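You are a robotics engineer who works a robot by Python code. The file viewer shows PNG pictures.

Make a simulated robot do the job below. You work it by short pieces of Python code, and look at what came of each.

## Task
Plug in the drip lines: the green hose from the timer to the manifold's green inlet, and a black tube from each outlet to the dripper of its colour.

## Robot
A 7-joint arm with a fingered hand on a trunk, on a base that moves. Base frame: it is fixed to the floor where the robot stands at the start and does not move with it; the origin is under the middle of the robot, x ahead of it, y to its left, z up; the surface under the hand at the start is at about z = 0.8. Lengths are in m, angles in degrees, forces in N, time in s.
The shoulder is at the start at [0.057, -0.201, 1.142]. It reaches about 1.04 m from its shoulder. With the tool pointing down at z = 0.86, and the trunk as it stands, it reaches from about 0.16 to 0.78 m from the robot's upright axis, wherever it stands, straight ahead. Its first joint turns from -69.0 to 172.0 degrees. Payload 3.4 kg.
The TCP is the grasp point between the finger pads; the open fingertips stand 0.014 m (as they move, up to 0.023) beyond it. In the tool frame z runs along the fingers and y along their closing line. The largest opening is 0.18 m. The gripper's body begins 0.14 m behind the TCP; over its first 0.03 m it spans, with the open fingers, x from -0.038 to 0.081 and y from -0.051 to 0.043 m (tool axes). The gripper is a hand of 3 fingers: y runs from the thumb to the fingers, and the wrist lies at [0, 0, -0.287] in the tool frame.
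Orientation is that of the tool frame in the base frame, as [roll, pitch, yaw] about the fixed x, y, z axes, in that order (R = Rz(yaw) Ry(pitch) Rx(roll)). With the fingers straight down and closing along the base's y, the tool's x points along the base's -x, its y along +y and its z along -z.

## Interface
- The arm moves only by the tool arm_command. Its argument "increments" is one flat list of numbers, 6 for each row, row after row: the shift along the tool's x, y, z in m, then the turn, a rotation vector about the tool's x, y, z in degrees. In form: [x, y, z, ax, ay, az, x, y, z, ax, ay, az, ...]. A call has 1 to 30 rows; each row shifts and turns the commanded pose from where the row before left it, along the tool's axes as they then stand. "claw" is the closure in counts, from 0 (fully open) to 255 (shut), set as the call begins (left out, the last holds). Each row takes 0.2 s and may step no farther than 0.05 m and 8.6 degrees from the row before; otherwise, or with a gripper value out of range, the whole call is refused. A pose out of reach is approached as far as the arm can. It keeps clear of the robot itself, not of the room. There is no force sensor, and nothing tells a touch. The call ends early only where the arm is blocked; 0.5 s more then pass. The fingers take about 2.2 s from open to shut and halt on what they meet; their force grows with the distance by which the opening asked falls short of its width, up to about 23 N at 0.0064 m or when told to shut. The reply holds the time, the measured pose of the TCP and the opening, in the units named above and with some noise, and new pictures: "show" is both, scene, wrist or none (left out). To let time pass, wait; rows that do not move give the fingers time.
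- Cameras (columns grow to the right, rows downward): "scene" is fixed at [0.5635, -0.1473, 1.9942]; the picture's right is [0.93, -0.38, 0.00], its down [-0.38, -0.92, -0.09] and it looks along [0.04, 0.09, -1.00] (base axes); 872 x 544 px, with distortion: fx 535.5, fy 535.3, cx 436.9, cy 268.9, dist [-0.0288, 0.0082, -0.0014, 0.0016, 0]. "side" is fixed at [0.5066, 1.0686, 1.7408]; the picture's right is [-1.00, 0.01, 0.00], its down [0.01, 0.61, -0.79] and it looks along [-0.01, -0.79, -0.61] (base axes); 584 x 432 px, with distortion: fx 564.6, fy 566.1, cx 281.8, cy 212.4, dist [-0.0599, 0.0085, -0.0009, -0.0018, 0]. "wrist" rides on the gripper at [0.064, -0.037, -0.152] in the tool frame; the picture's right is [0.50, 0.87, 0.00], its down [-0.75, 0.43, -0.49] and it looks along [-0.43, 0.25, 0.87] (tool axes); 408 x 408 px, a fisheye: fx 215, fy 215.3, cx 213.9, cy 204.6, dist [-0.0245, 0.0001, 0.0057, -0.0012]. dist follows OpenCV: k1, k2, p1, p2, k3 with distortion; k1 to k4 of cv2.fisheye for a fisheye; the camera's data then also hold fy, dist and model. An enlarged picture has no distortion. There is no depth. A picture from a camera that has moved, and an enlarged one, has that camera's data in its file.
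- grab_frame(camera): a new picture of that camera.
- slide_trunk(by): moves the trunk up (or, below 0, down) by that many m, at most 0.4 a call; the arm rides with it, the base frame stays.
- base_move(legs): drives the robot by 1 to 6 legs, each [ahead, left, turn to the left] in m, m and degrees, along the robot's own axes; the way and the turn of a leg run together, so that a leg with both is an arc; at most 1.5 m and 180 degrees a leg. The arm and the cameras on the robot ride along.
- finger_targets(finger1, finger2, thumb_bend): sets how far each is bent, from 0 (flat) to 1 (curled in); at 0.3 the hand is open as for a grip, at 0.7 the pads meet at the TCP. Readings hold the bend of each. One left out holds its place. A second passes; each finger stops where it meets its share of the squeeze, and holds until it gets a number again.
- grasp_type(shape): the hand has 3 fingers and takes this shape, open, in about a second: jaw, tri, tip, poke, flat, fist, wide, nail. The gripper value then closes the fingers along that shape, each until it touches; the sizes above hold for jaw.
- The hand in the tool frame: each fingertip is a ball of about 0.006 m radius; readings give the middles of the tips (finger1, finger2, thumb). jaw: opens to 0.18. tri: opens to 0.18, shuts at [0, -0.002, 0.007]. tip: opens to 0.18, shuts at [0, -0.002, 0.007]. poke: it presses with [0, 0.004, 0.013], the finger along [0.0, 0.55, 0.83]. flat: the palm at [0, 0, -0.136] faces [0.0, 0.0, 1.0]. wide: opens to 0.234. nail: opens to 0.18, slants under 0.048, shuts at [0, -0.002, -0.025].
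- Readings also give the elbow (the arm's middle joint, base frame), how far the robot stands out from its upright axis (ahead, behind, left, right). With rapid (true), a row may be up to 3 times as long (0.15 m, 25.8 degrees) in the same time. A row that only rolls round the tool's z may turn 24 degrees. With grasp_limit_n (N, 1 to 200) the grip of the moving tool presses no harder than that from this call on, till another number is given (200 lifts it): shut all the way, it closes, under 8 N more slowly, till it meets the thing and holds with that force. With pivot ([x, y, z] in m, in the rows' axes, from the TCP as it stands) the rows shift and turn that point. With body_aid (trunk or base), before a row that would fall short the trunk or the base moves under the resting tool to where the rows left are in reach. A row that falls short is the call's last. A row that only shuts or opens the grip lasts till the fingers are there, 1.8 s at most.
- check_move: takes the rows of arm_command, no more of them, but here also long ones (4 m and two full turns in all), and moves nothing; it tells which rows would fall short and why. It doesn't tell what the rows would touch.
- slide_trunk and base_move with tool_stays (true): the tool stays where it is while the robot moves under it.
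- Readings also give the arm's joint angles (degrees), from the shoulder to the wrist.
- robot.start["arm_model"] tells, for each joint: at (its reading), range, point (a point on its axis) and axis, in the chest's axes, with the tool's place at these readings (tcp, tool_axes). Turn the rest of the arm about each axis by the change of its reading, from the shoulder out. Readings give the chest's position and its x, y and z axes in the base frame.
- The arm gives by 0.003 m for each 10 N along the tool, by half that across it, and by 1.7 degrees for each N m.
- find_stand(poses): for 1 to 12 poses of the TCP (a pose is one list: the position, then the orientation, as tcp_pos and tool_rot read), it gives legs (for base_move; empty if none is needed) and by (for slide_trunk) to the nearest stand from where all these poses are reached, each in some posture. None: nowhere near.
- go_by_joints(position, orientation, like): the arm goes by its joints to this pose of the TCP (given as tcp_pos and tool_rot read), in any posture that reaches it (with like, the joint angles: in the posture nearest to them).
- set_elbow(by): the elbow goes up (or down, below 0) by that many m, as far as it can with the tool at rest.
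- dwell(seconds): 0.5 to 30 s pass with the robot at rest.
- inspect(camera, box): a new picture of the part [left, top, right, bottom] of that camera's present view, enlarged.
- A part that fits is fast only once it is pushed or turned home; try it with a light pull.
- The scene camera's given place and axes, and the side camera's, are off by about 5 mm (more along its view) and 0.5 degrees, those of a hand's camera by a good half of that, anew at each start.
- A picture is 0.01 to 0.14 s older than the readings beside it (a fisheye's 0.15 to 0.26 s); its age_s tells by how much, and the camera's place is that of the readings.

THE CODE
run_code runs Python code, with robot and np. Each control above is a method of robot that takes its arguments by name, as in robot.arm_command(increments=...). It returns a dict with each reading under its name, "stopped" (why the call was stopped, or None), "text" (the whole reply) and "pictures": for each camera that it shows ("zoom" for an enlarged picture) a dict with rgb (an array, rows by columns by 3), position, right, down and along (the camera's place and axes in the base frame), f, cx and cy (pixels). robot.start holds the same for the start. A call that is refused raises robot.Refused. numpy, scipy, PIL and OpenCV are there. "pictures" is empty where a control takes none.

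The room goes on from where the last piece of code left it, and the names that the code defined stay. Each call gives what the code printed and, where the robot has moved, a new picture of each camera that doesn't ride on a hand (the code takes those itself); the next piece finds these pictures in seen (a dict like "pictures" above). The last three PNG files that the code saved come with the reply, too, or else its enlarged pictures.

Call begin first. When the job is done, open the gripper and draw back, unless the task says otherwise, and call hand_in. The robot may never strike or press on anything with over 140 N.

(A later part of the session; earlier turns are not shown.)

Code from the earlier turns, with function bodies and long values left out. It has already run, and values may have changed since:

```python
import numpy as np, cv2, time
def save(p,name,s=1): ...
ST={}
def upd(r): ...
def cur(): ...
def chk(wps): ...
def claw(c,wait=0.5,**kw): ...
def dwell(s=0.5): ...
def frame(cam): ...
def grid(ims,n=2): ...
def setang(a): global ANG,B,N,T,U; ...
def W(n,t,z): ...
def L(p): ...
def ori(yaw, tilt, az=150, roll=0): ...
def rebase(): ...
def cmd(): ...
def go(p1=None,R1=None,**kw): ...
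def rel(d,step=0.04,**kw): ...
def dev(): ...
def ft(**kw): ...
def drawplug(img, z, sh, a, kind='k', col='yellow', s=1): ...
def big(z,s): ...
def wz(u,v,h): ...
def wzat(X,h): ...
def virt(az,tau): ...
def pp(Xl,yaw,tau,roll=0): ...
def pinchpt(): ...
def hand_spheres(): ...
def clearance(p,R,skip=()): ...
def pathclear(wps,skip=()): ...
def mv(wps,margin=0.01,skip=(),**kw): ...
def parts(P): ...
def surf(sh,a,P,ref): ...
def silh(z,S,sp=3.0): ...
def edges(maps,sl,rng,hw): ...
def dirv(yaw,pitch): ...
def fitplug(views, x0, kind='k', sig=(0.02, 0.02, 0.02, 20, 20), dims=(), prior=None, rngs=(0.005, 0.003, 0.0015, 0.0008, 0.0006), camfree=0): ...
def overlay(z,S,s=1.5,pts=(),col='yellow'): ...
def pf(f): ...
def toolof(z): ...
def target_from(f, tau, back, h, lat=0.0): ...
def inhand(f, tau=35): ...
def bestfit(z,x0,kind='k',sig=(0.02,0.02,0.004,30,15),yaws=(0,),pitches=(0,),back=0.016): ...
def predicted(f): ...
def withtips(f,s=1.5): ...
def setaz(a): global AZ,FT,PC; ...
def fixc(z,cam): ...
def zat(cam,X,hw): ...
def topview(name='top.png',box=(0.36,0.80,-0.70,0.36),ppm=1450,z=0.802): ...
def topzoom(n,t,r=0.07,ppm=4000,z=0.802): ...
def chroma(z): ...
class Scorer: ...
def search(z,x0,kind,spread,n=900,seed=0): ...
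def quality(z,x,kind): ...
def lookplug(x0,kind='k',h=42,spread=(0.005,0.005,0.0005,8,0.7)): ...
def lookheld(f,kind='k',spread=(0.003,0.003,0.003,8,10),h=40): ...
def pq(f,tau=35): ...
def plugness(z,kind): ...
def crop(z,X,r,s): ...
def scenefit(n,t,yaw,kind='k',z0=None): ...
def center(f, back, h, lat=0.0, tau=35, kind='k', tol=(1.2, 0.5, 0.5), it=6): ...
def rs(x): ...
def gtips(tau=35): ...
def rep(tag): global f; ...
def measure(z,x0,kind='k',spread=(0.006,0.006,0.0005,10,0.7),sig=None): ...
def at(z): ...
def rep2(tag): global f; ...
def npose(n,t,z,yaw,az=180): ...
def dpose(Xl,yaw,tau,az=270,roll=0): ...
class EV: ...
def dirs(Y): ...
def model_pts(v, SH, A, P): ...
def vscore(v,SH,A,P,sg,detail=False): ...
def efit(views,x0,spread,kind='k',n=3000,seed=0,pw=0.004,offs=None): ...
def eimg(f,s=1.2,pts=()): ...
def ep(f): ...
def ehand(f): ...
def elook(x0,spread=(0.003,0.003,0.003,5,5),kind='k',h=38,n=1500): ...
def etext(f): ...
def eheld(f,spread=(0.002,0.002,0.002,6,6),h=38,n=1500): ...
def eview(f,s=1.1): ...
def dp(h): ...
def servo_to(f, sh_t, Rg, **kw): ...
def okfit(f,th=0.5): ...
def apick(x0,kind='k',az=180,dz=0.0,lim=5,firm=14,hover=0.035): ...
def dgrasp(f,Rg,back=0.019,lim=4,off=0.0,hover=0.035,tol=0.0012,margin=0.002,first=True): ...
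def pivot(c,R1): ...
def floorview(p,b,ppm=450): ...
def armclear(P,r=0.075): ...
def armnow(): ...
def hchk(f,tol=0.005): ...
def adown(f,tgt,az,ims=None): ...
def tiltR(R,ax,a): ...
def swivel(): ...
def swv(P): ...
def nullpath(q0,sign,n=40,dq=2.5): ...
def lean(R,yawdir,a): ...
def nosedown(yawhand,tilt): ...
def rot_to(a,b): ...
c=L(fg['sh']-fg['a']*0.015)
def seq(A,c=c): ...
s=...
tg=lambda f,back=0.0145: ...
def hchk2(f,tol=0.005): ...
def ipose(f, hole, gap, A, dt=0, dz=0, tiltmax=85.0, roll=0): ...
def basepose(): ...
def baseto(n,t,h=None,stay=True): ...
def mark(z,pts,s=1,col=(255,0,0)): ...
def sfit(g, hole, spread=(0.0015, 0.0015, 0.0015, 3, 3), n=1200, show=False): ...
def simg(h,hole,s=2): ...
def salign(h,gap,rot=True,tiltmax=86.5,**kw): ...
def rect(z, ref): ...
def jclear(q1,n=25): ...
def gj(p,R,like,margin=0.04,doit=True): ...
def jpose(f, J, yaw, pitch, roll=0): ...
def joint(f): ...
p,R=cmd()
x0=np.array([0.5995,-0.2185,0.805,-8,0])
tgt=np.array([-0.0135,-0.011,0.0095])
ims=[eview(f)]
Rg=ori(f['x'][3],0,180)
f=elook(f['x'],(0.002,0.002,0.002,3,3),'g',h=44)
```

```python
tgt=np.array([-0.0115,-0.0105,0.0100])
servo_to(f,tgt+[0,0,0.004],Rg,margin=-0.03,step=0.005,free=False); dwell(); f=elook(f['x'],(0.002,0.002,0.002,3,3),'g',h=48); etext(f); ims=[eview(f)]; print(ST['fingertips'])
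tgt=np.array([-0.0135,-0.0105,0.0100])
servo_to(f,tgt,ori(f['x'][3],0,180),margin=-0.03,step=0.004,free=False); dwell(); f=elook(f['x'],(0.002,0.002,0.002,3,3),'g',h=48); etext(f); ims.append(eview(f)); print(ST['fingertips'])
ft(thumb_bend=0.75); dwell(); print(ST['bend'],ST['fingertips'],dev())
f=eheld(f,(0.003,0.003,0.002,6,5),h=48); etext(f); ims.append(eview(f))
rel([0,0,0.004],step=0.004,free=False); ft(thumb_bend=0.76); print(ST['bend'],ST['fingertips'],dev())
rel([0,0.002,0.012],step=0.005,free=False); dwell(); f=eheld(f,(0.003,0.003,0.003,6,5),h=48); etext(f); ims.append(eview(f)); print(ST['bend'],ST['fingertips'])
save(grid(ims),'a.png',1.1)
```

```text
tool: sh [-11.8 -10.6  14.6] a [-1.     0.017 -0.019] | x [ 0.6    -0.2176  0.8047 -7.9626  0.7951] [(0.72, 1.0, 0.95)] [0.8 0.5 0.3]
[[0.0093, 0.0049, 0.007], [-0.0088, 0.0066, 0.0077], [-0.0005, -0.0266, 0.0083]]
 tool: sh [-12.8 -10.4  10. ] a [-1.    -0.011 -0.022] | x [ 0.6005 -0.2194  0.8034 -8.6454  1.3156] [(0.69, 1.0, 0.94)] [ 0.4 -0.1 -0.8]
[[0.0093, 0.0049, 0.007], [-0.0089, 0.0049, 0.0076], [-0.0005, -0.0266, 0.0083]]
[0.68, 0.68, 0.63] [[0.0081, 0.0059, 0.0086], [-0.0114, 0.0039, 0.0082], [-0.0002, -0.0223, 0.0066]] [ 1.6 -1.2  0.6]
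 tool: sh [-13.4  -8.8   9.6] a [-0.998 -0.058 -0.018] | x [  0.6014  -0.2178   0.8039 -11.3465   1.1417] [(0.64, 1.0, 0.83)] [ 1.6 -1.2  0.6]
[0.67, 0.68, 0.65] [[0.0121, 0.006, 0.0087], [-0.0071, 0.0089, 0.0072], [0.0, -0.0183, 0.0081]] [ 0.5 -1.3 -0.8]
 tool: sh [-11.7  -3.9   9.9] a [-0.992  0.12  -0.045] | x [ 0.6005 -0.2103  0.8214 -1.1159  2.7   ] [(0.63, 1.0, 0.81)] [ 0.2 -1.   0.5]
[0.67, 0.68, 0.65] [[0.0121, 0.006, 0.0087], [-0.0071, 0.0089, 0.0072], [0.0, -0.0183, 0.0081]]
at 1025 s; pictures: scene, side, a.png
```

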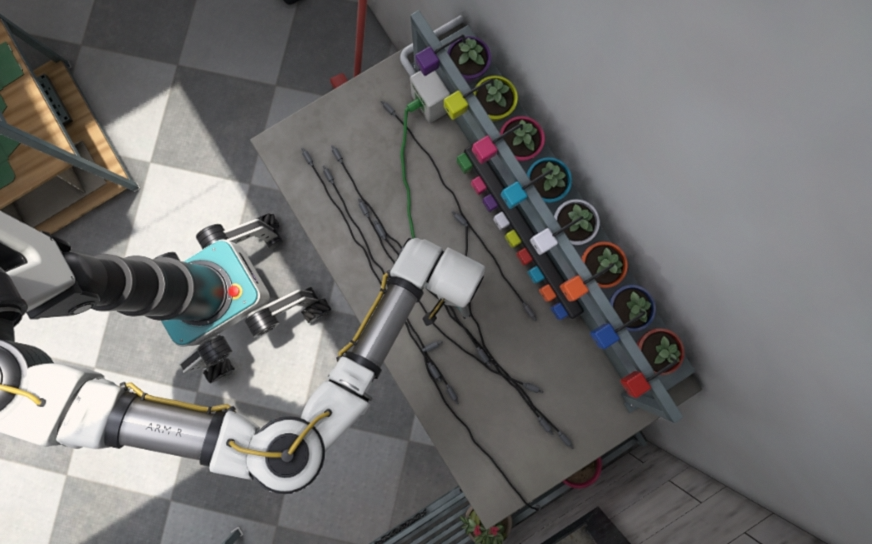

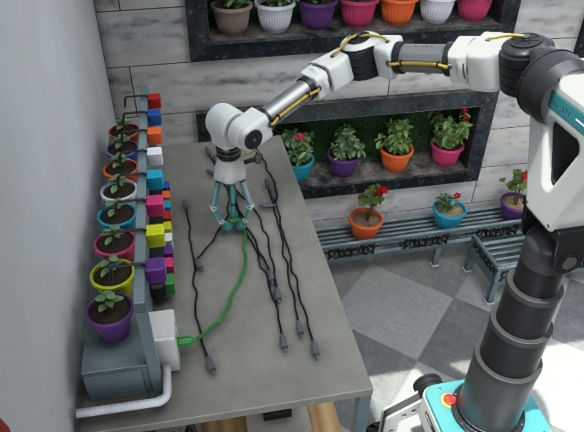

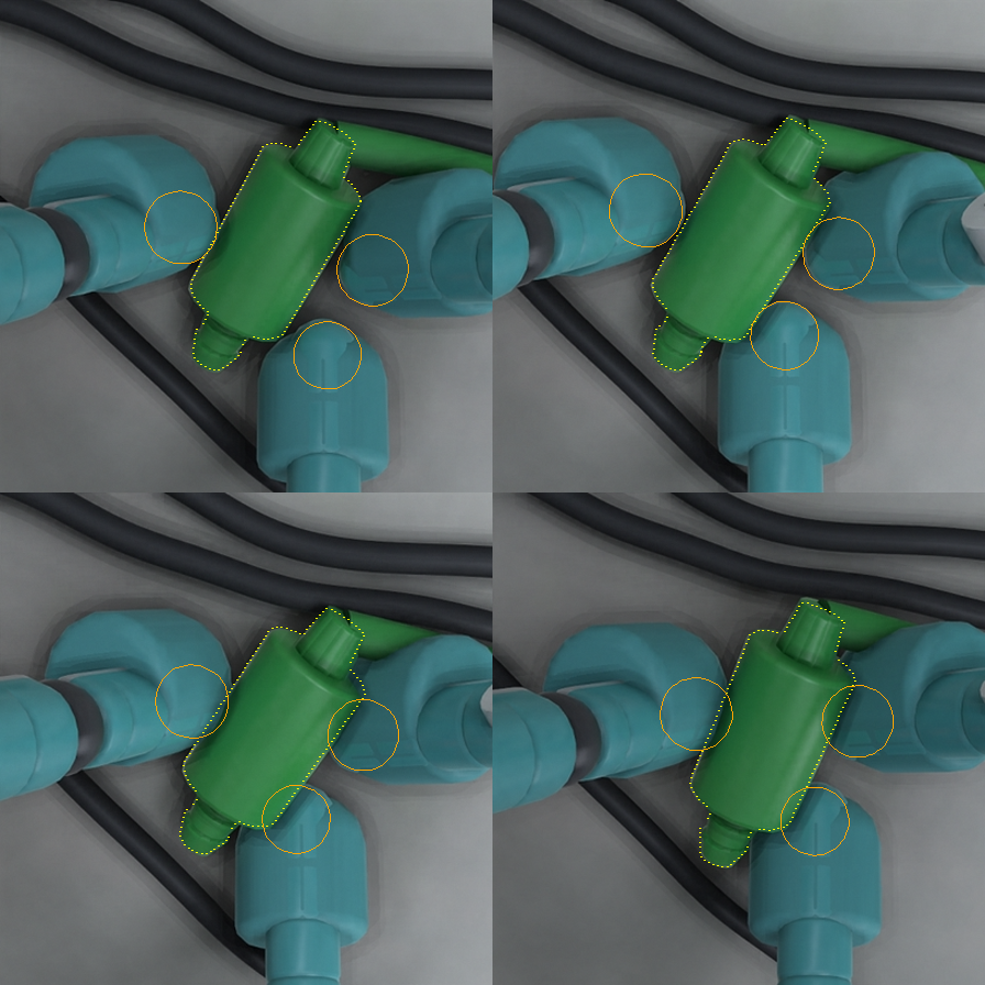

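```python
def hangpath(f,yawf):
    return [jpose(f,(0.555,-0.195,0.855),-35,0),jpose(f,(0.49,-0.13,0.87),-85,0),jpose(f,(0.40,-0.04,0.87),-120,-10),jpose(f,(0.33,0.035,0.845),yawf,-35),jpose(f,(0.324,0.04,0.792),yawf,-68)]
for yf in (-155,-140,-125):
    wps=hangpath(f,yf); t_=chk(wps); print(yf,t_.split('\n')[0],pathclear(wps))
    if 'every row' in t_: break
for wp in wps[:3]:
    mv(wp,step=0.015,astep=5,free=False,margin=0.002); f=hchk(f); print(armnow())
```

```text
-155 every row is in reach (0.0186, 'table', (0.022, 0.012, 0.007))
 tool: sh [-11.9  -3.7  10.6] a [-0.991  0.133 -0.031] | x [  0.5851  -0.2176   0.8531 -34.3147  -0.6995] [(0.64, 1.0, 0.82)] [ 0.9 -0.8  0.1]
((0.113, 'drip4', 'fore'), array([-0.01 , -0.009,  1.298]), array([ 0.237, -0.298,  1.234]), [76.3, 53.4, -89.3, 82.3, 84.7, -79.3, -18.9])
 tool: sh [-12.3  -3.5  10.9] a [-0.989  0.146  0.012] | x [  0.4928  -0.1672   0.8684 -83.4981  -2.8653] [(0.6, 1.0, 0.75)] [-1.2 -1.1  0.5]
((0.203, 'drip3', 'fore'), array([-0.012, -0.009,  1.299]), array([ 0.177, -0.341,  1.241]), [73.7, 64.0, -88.0, 107.6, 80.2, -78.3, 46.0])
 tool: sh [-13.   -3.5  12.3] a [-0.992  0.126 -0.016] | x [   0.3806   -0.0711    0.8608 -119.4006  -11.7582] [(0.6, 1.0, 0.83)] [-0.1 -0.7  0.4]
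((0.288, 'table', 'fore'), array([-0.012, -0.009,  1.299]), array([ 0.101, -0.374,  1.241]), [63.5, 75.7, -87.0, 133.9, 68.4, -65.6, 97.0])
at 1032 s; pictures: scene, side, 2065_zoom.png, 2069_zoom.png, 2073_zoom.png
```

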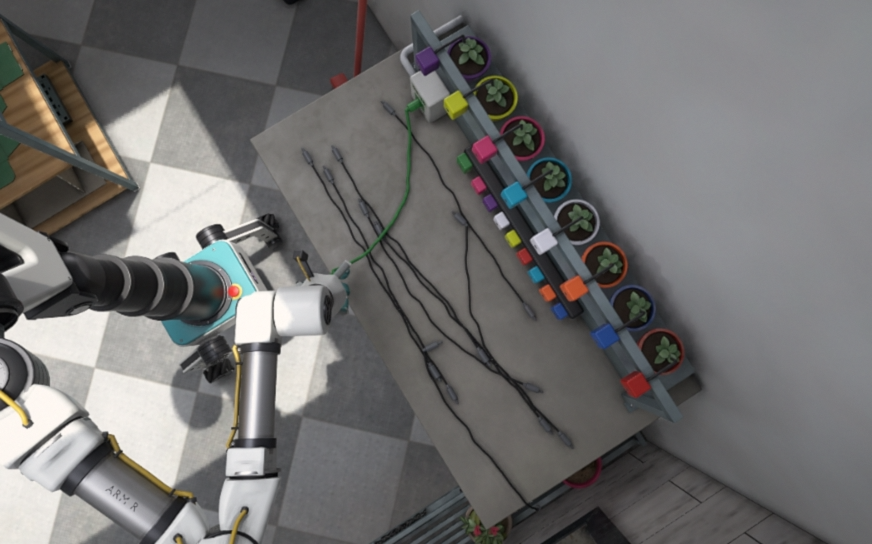

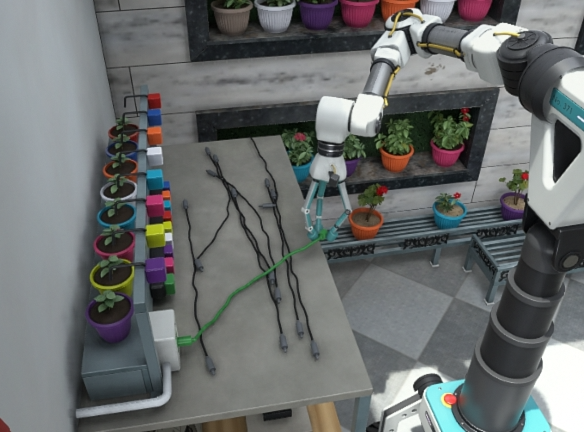

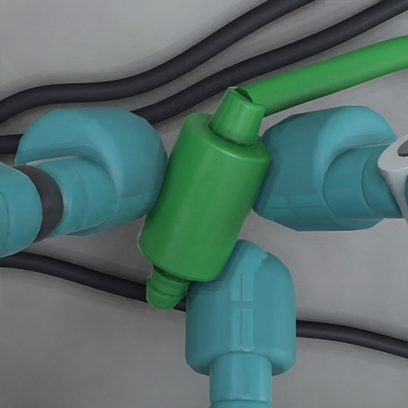

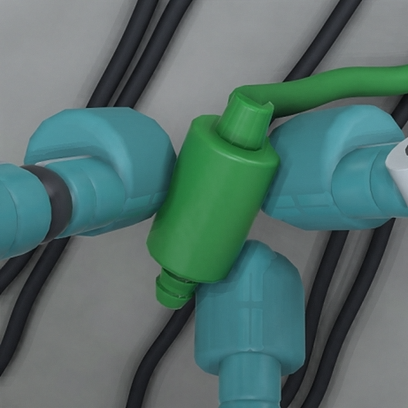

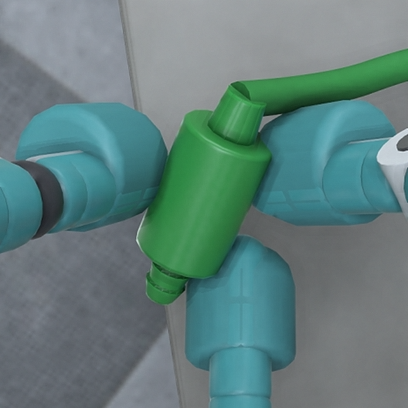

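```python
wps=[jpose(f,(0.33,0.015,0.845),-150,-35),jpose(f,(0.324,0.02,0.792),-155,-68)]
for wp in wps:
    mv(wp,step=0.012,astep=4,free=False,margin=0.002); f=hchk(f); print(armnow(),joint(f))
ft(finger1=0.62,finger2=0.62,thumb_bend=0.56); dwell(1)
f=elook(f['x'],(0.004,0.005,0.006,12,12),'g',h=48,n=3000); etext(f); print(joint(f)); save(eview(f,1.3),'a.png'); save(frame('wrist'),'b.png',2)
```

```text
tool: sh [-12.8  -3.4  11.5] a [-0.993  0.12  -0.001] | x [   0.304     0.0008    0.8224 -150.5582  -35.5782] [(0.6, 1.0, 0.78)] [-0.1 -1.9 -1.6]
((0.279, 'table', 'fore'), array([-0.012, -0.009,  1.294]), array([ 0.037, -0.387,  1.234]), [53.3, 83.0, -118.9, 142.9, -12.8, -43.3, 172.2]) [0.3297 0.0153 0.8435]
 tool: sh [-12.5  -3.7  11.8] a [-0.993  0.116  0.026] | x [   0.3117    0.015     0.7576 -156.5292  -70.6623] [(0.61, 1.0, 0.75)] [0.3 1.9 0.1]
((0.252, 'table', 'fore'), array([-0.014, -0.006,  1.296]), array([-0.263, -0.122,  1.025]), [-47.0, 17.9, -2.7, 109.8, -51.2, 15.9, 152.8]) [0.3227 0.0198 0.7919]
 tool: sh [-27.4  12.6  29.3] a [-0.908  0.09   0.41 ] | x [  0.3274   0.0072   0.7358  44.5769 -86.5388] [(0.65, 0.87, 0.71)] [-0.   0.1  0.6]
[0.3258 0.0057 0.7721]
at 1044 s; pictures: scene, side, a.png, b.png
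```

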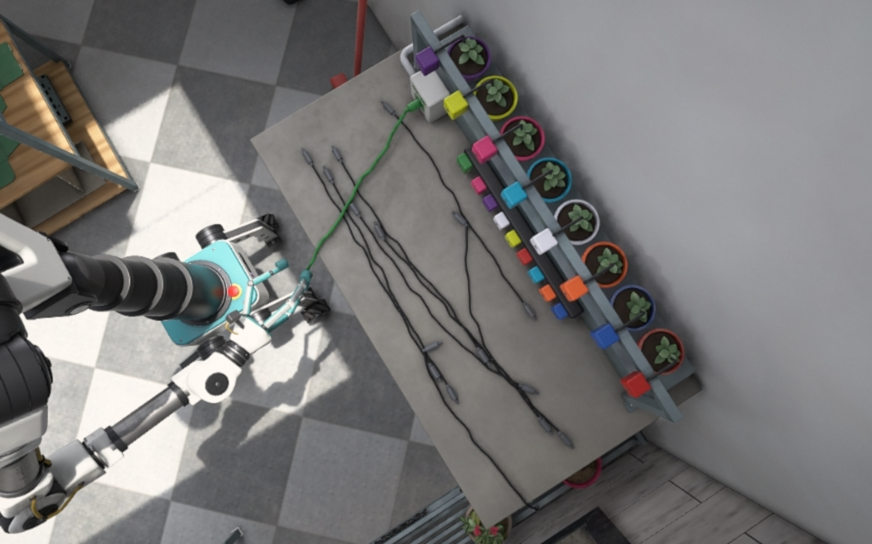

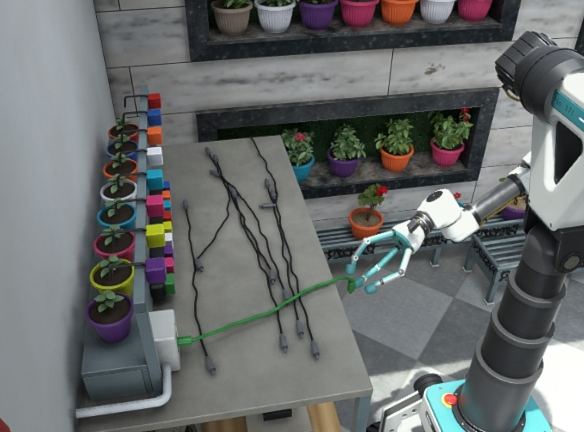

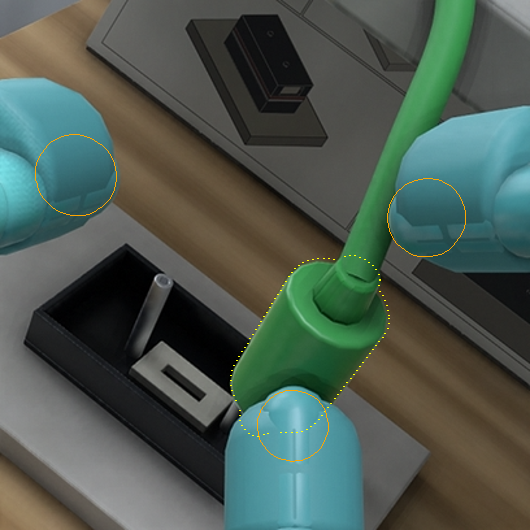

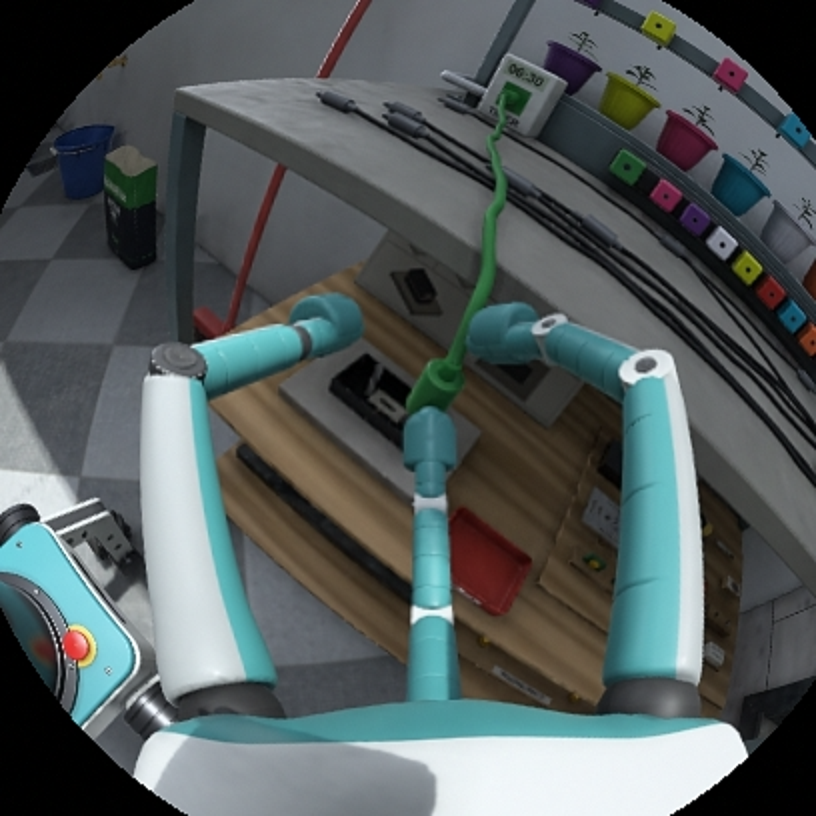

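```python
fg=dict(f); p,R=cmd()
mv([(p-R[:,2]*0.04,R),(p-R[:,2]*0.06+U*0.13,R)],step=0.02,free=False); print(armnow())
upd(robot.grasp_type(shape='jaw')); claw(190,grasp_limit_n=200)
c=L(fg['sh']-fg['a']*0.015); print(c)
pose=dpose(c+[0,0,0.13],-150,-4,270)
gj(pose[0],pose[1],np.array([60,70,-90,135,70,-70,40.]))
s=[dpose(c,-150,-4,270),dpose(c+[0.01,-0.01,0.05],-140,15,270),dpose((0.40,-0.07,0.88),-115,42,270),dpose((0.52,-0.16,0.90),-70,65,270),dpose((0.62,-0.10,0.89),-25,78,270),dpose((0.69,0.0155,0.86),0,85,270),dpose((0.73,0.0155,0.8425),0,85,270)]
print(chk(s),pathclear(s))
```

```text
would fall short: row 2 (row 2: joint 1, 7 at its end (1 is at the shoulder); short by 0.007 m and 0.0 degrees; another posture of the arm reaches the last pose; with body_aid the robot looks for a place from which the rows are in reach)
fingertips at the last pose, as now bent (base frame): [[0.276, 0.023, 0.941], [0.26, 0.019, 0.902], [0.242, 0.063, 0.927]]
Traceback (most recent call last):
  File "code162", line 3, in <module>
    mv([(p-R[:,2]*0.04,R),(p-R[:,2]*0.06+U*0.13,R)],step=0.02,free=False); print(armnow())
    ~~^^^^^^^^^^^^^^^^^^^^^^^^^^^^^^^^^^^^^^^^^^^^^^^^^^^^^^^^^^^^^^^^^^^
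Short
at 1044 s; pictures: scene, side
```

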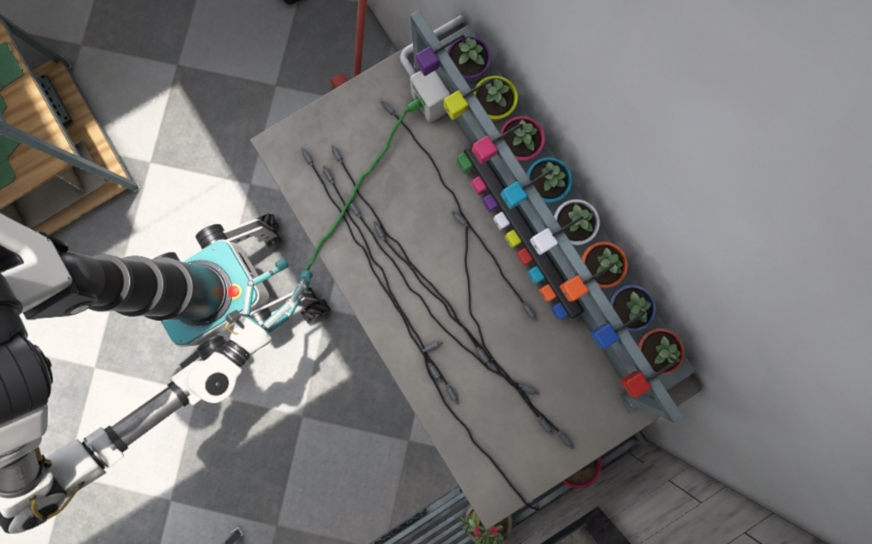

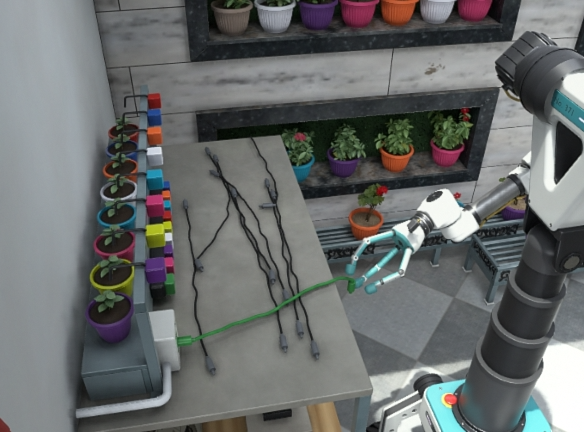

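```python
mv((p-R[:,2]*0.04,R),step=0.02,free=False)
r=upd(robot.slide_trunk(by=0.12)); rebase(); print(armnow(),L(cur()[0]))
p,R=cmd(); mv((p+N*0.05+U*0.07,R),free=False); print(armnow())
upd(robot.grasp_type(shape='jaw')); claw(190,grasp_limit_n=200)
c=L(fg['sh']-fg['a']*0.015); print(c)
pose=dpose((0.38,-0.05,1.05),-150,0,270)
gj(pose[0],pose[1],np.array([60,70,-90,135,70,-70,40.]),doit=False)
```

```text
((0.338, 'table', 'fore'), array([-0.02 , -0.008,  1.418]), array([-0.282, -0.181,  1.193]), [-54.9, 27.5, -8.7, 121.1, -1.1, 6.7, 106.4]) [ 0.2734 -0.0096  0.9088]
((0.341, 'table', 'fore'), array([-0.019, -0.009,  1.418]), array([-0.258, -0.207,  1.189]), [-52.0, 31.8, -6.8, 131.9, 0.4, -6.1, 110.6])
[0.3267 0.0066 0.7508]
 gj [ 75.  66. -87. 135.  78. -87.  39.] 0.0 ((0.1437, 'table', (-0.034, 0.021, 0.005)), (0.286, 'table', 'fore'), np.float64(0.979))
at 1052 s; pictures: scene, side
```

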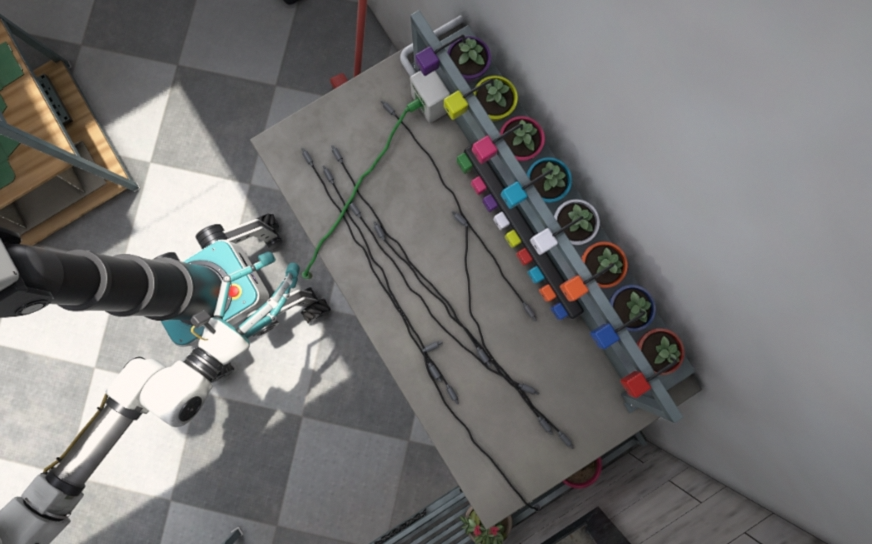

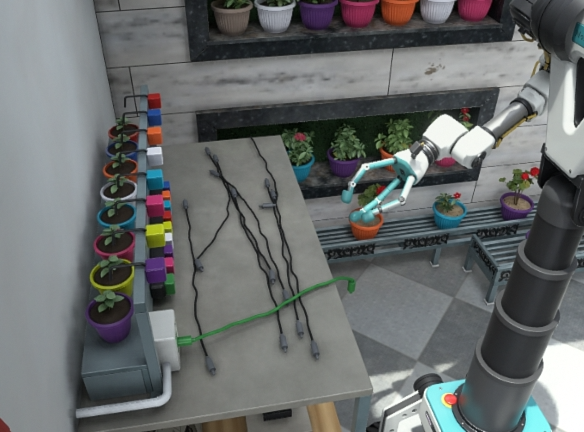

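```python
gj(pose[0],pose[1],np.array([60,70,-90,135,70,-70,40.]))
r=upd(robot.slide_trunk(by=-0.12)); rebase(); print(armnow(),L(cur()[0]))
Rg=dpose(c,-150,-4,270)[1]
mv(dpose(c+[0,0,0.09],-150,-4,270)); dwell(); print(armnow())
s=[dpose(c,-150,-4,270),dpose(c+[0.01,-0.01,0.05],-140,15,270),dpose((0.40,-0.07,0.88),-115,42,270),dpose((0.52,-0.16,0.90),-70,65,270),dpose((0.62,-0.10,0.89),-25,78,270),dpose((0.69,0.0155,0.86),0,85,270),dpose((0.73,0.0155,0.8425),0,85,270)]
print(chk(s),pathclear(s))
f=elook(fg['x'],(0.004,0.004,0.004,6,6),'g',h=42,n=3000); etext(f); ims=[eview(f)]; okfit(f)
tg=lambda f,back=0.0145: np.array([0,0,0.007])+Rg.T@f['a']*back
servo_to(f,tg(f)+[0,0,0.04],Rg,margin=0.002,step=0.02); dwell(); f=elook(f['x'],(0.002,0.002,0.003,4,4),'g',h=42); etext(f); ims.append(eview(f))
save(grid(ims),'a.png',1.2)
```

```text
gj [ 75.  66. -87. 135.  78. -87.  39.] 0.0 ((0.1437, 'table', (-0.034, 0.021, 0.005)), (0.286, 'table', 'fore'), np.float64(0.979))
  -> None [74.2, 66.4, -85.4, 136.1, 78.4, -87.8, 39.8]
((0.334, 'drip2', 'fore'), array([-0.012, -0.008,  1.296]), array([ 0.153, -0.341,  1.19 ]), [54.2, 63.9, -62.3, 136.7, 75.1, -97.1, 38.1]) [ 0.3799 -0.0497  0.9386]
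((0.271, 'table', 'fore'), array([-0.012, -0.008,  1.296]), array([ 0.133, -0.328,  1.137]), [40.8, 60.8, -71.6, 142.0, 52.3, -89.2, 46.5])
every row is in reach
fingertips at the last pose, as now bent (base frame): [[0.721, 0.116, 0.828], [0.711, 0.165, 0.827], [0.719, 0.141, 0.871]] (-0.0086, 'table', (-0.047, 0.027, -0.022))
 tool: sh [ -1.4  -9.  111.2] a [ 0.002 -0.082  0.997] | x [   0.3252    0.0045    0.7325 -159.7574  -89.1791] [(0.75, 0.89, 1.0)] [-1.2 -0.1 -2.4]
 tool: sh [-0.7 -1.6 63.5] a [ 0.015 -0.091  0.996] | x [  0.3244   0.0038   0.7304 174.7891 -88.3148] [(0.75, 0.94, 1.0)] [-0.1 -0.9 -1.1]
at 1064 s; pictures: scene, side, a.png
```

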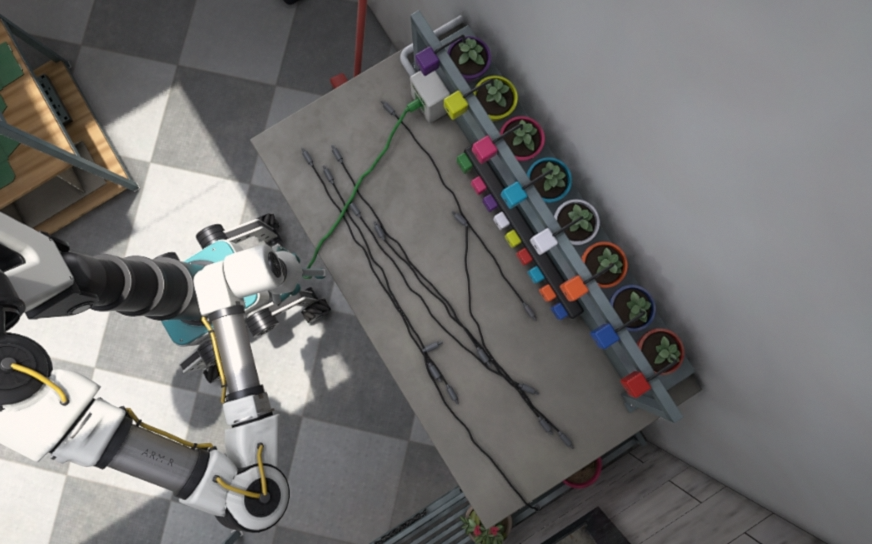

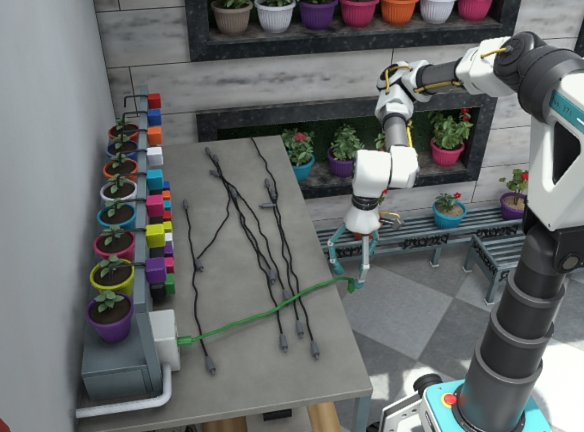

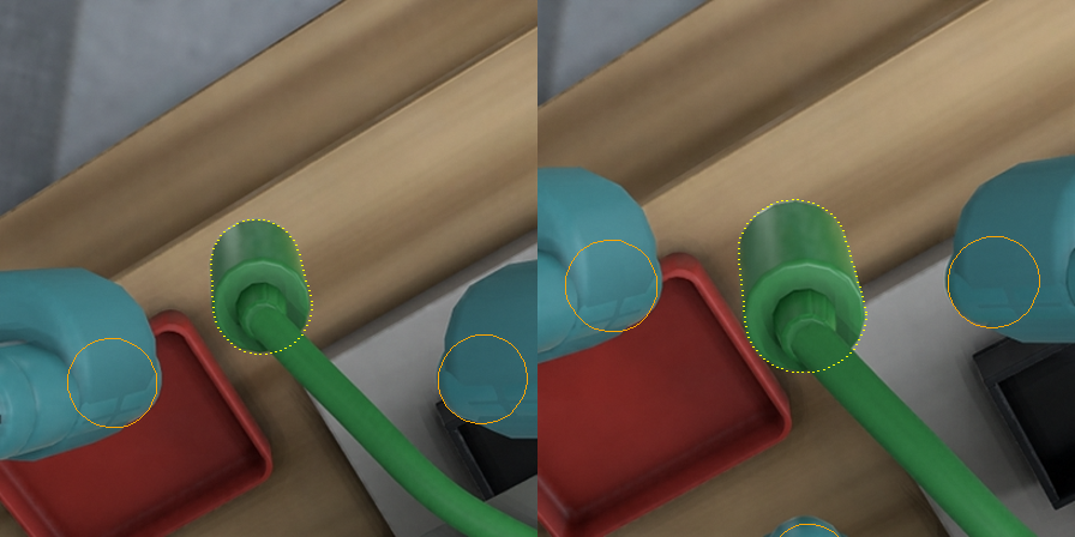

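```python
claw(198)
Rg=dpose(c,-172,-4,270)[1]; print(clearance(f['sh']-Rg@tg(f,0.0165),Rg))
servo_to(f,tg(f)+[0,0,0.04],Rg,margin=0.002,step=0.02); dwell(); f=elook(f['x'],(0.002,0.002,0.003,4,4),'g',h=42); etext(f); okfit(f)
f,ims=dgrasp(f,Rg,back=0.0175,lim=4,first=False,margin=0.001)
claw(255,grasp_limit_n=11); f=eheld(f,(0.002,0.002,0.002,6,6),h=42); etext(f); print(ST['fingertips']); ims.append(eview(f))
save(grid(ims,3),'a.png')
```

```text
(0.015, 'table', (-0.048, 0.028, -0.045))
 tool: sh [ 0.5 -0.8 60.2] a [ 0.013 -0.087  0.996] | x [  0.3244   0.0045   0.7324 147.089  -88.8784] [(0.73, 0.94, 1.0)] [-1.2 -0.1 -1. ]
 tool: sh [ 0.3 -2.1 21.4] a [ 0.005 -0.078  0.997] | x [  0.3238   0.0033   0.7354 149.9869 -89.6404] [(0.75, 0.95, 1.0)] [-0.9 -0.6 -1.2]
 tool: sh [-0.5 -2.2 24.5] a [ 0.006 -0.078  0.997] | x [  0.3239   0.0047   0.7353 144.8555 -89.5135] [(0.75, 0.95, 1.0)] [-0.2  0.7 -0.8]
 tool: sh [-0.1 -1.2 25. ] a [ 0.018 -0.053  0.998] | x [  0.3247   0.0052   0.7347  51.4967 -88.5474] [(0.58, 0.86, 0.65)] [-0.2  0.7 -0.9]
  held [[0.0123, 0.007, 0.0069], [-0.0115, 0.0056, 0.0074], [-0.0002, -0.0151, 0.0074]]
 tool: sh [-0.5 -0.8 25.4] a [ 0.02  -0.054  0.998] | x [  0.3251   0.0048   0.7344  55.7368 -88.4915] [(0.56, 0.85, 0.6)] [-0.3  0.7 -0.9]
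[[0.0107, 0.0059, 0.0063], [-0.0115, 0.0056, 0.0074], [0.0002, -0.0141, 0.0055]]
at 1073 s; pictures: scene, side, a.png
```

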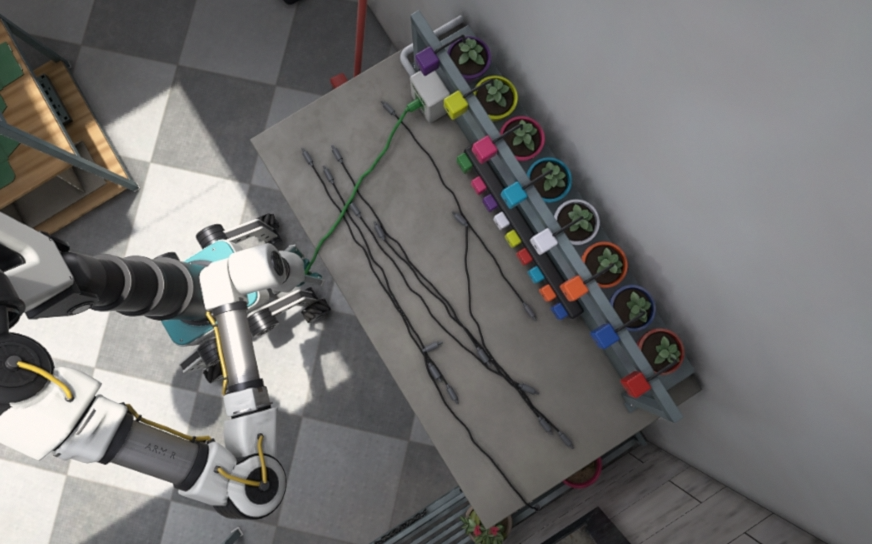

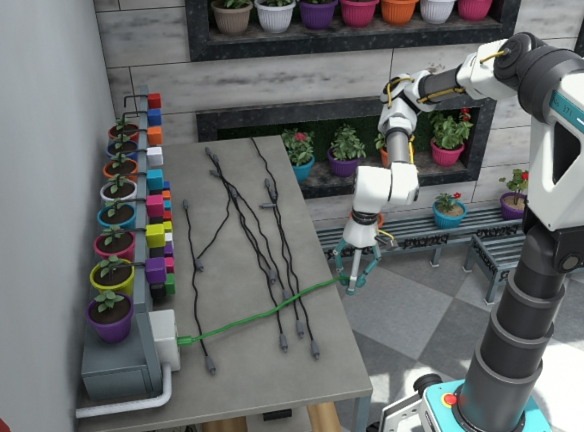

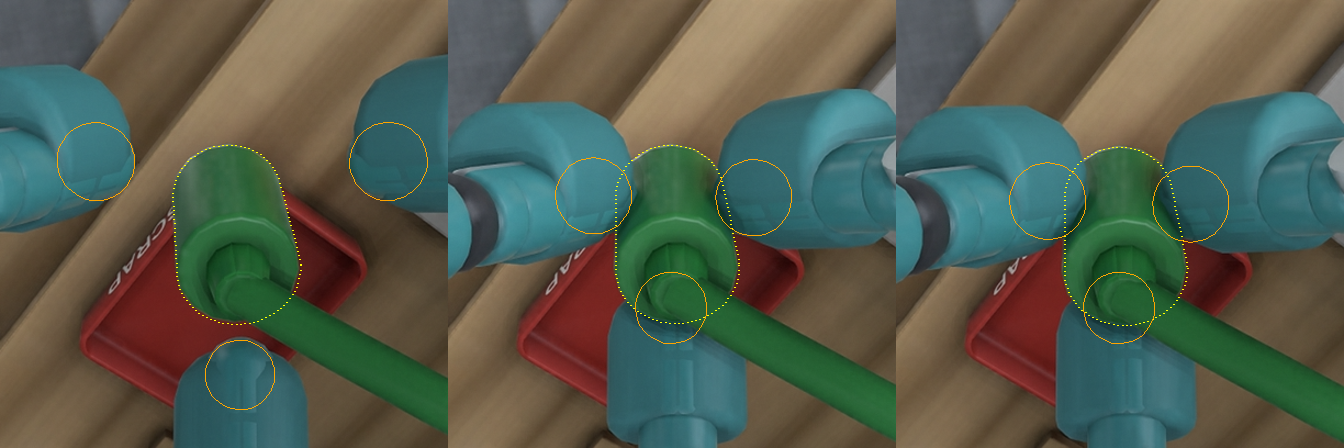

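```python
c=L(f['sh']-f['a']*0.018)
s=[dpose(c+[0.003,-0.005,0.06],-160,10,270),dpose((0.39,-0.06,0.875),-125,40,270),dpose((0.50,-0.15,0.895),-85,62,270),dpose((0.60,-0.14,0.89),-40,76,270),dpose((0.67,-0.03,0.875),-8,82,270)]
print(chk(s+[ipose(f,'Mgreen',0.03,270)]))
for wp in s:
    mv(wp,step=0.015,astep=5,free=False,margin=0.002); f=hchk2(f,0.006); print(armnow())
```

```text
every row is in reach
fingertips at the last pose, as now bent (base frame): [[0.676, 0.121, 0.838], [0.672, 0.142, 0.838], [0.674, 0.132, 0.858]]
 tool: sh [-0.9  0.1 27.5] a [ 0.034 -0.016  0.999] | x [   0.324    -0.0037    0.7901 -171.5462  -78.9835] [(0.57, 0.83, 0.67)] [-1.7 -2.3  0.5]
    [[0.0115, 0.006, 0.0053], [-0.0115, 0.0056, 0.0074], [0.0002, -0.0141, 0.0055]]
((0.234, 'table', 'fore'), array([-0.012, -0.007,  1.297]), array([ 0.169, -0.293,  1.11 ]), [42.7, 52.3, -69.0, 129.9, 64.4, -99.2, 52.2])
 tool: sh [-1.  -0.3 28. ] a [ 0.027 -0.032  0.999] | x [   0.3822   -0.0724    0.8565 -127.3555  -48.124 ] [(0.55, 0.87, 0.67)] [ 0.7 -0.8 -0.5]
    [[0.0115, 0.006, 0.0053], [-0.0115, 0.0056, 0.0074], [0.0002, -0.0141, 0.0055]]
((0.18, 'drip1', 'fore'), array([-0.011, -0.006,  1.297]), array([ 0.321, -0.197,  1.243]), [83.3, 34.1, -108.7, 106.3, 90.5, -108.0, 20.3])
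 tool: sh [-0.9 -1.  27.2] a [ 0.037 -0.06   0.998] | x [  0.5035  -0.1674   0.886  -86.7542 -24.7326] [(0.59, 0.88, 0.6)] [ 1.2  1.4 -0.2]
    [[0.0115, 0.006, 0.0053], [-0.0115, 0.0056, 0.0074], [0.0002, -0.0141, 0.0055]]
((0.165, 'table', 'fore'), array([-0.009, -0.006,  1.295]), array([ 0.352, -0.14 ,  1.277]), [91.8, 23.7, -135.6, 103.7, 67.4, -107.4, -7.8])
 tool: sh [-0.8 -1.3 27.6] a [ 0.035 -0.076  0.997] | x [  0.6163  -0.1511   0.8842 -41.5072  -9.6735] [(0.54, 0.89, 0.62)] [ 0.4  1.6 -0.8]
    [[0.0115, 0.006, 0.0053], [-0.0115, 0.0056, 0.0074], [0.0002, -0.0141, 0.0055]]
((0.092, 'table', 'fore'), array([-0.011, -0.008,  1.297]), array([ 0.315, -0.202,  1.224]), [82.9, 33.0, -144.8, 105.0, 9.1, -101.8, -27.8])
 tool: sh [-1.3 -1.3 27.8] a [ 0.009 -0.071  0.997] | x [ 0.6929 -0.0326  0.8732 -8.5012 -3.7366] [(0.53, 0.86, 0.66)] [1.3 0.1 1.6]
    [[0.0107, 0.0059, 0.007], [-0.01, 0.0061, 0.0069], [0.0002, -0.0141, 0.0055]]
((0.049, 'table', 'fore'), array([-0.011, -0.007,  1.299]), array([ 0.255, -0.241,  1.144]), [63.9, 41.3, -122.5, 89.8, -34.8, -74.8, -43.6])
at 1086 s; pictures: scene, side, 2152_zoom.png, 2156_zoom.png, 2160_zoom.png
```

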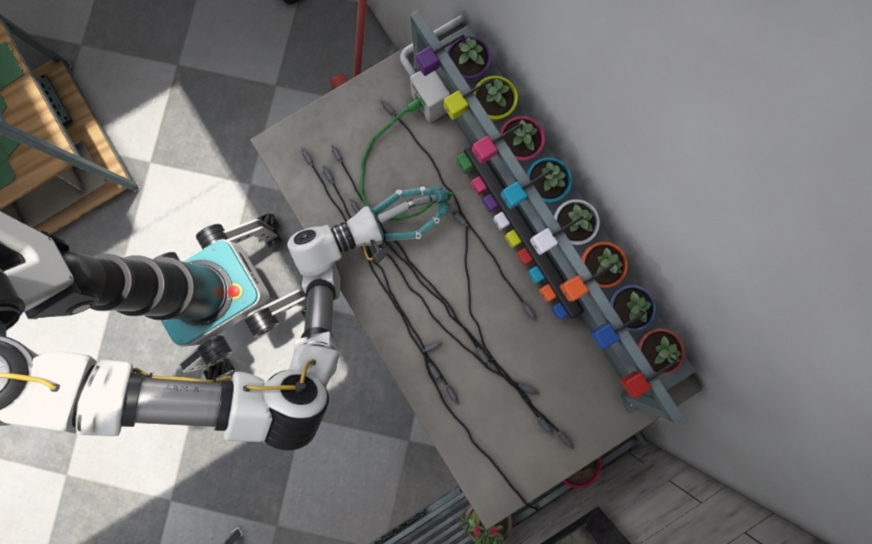

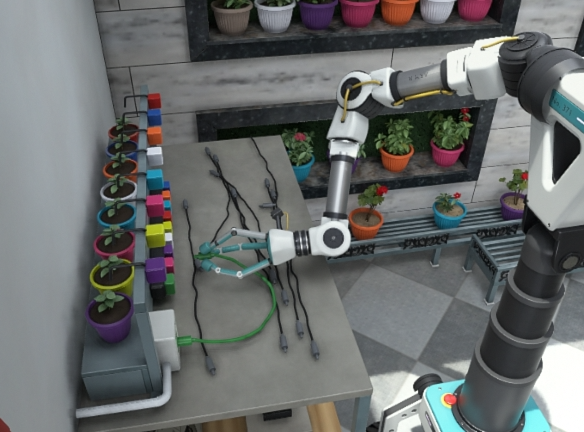

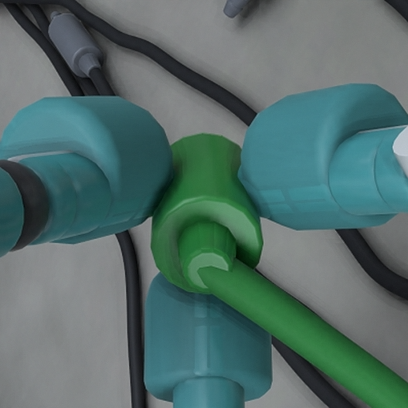

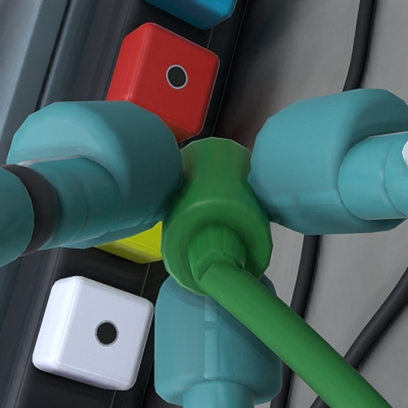

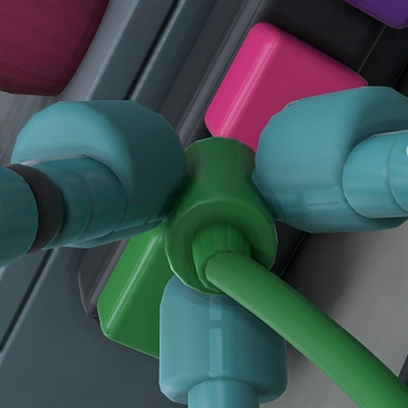

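```python
def approach(f,hole,A,gap0=0.025):
    wp=ipose(f,hole,gap0,A); mv(wp,step=0.01,astep=3,free=False,margin=-0.002); dwell()
    g=dict(kind=f['kind'],st=f['sh_t'].copy(),at=f['a_t'].copy())
    g=sfit(g,hole,(0.003,0.003,0.003,5,5),n=3000); return g
g=approach(f,'Mgreen',270); ims=simg(g,'Mgreen',2)
salign(g,0.012,tiltmax=85.5); dwell(); g=sfit(g,'Mgreen')
salign(g,0.004,rot=False); dwell(); g=sfit(g,'Mgreen'); print(ST['fingertips'],clearance(*cmd()),armnow())
save(grid(ims+simg(g,'Mgreen',2)),'a.png',1.2)
```

```text
tip [-30.8  -1.1  -3.9] sh [-42.5  -1.1  -2.7] ang [ 0.1 -6. ] tool [-1.2  2.2 22. ] [(0.59, 0.85, 0.64), (0.54, 0.63, 0.73)] dev [ 0.4 -1.   0.1]
  tip [-11.5   0.7   1.5] sh [-23.3   0.7   2.4] ang [ 0.  -4.5] tool [-0.6  2.1 21.9] [(0.61, 0.85, 0.64), (0.54, 0.63, 0.71)] dev [0.9 0.2 1.1]
  tip [-4.5  0.5  0. ] sh [-16.3   0.5   1. ] ang [ 0.1 -4.9] tool [ 0.7  1.9 22.7] [(0.61, 0.85, 0.64), (0.55, 0.63, 0.73)] dev [-0.4  2.   1. ]
[[0.0107, 0.0059, 0.007], [-0.011, 0.0046, 0.0068], [0.0002, -0.0141, 0.0055]] (0.0032, 'table', (0.0, 0.0, -0.342)) ((-0.001, 'table', 'fore'), array([-0.012, -0.007,  1.297]), array([ 0.272, -0.199,  1.119]), [61.8, 33.9, -123.1, 73.1, -44.1, -65.8, -33.2])
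at 1092 s; pictures: scene, side, a.png
```

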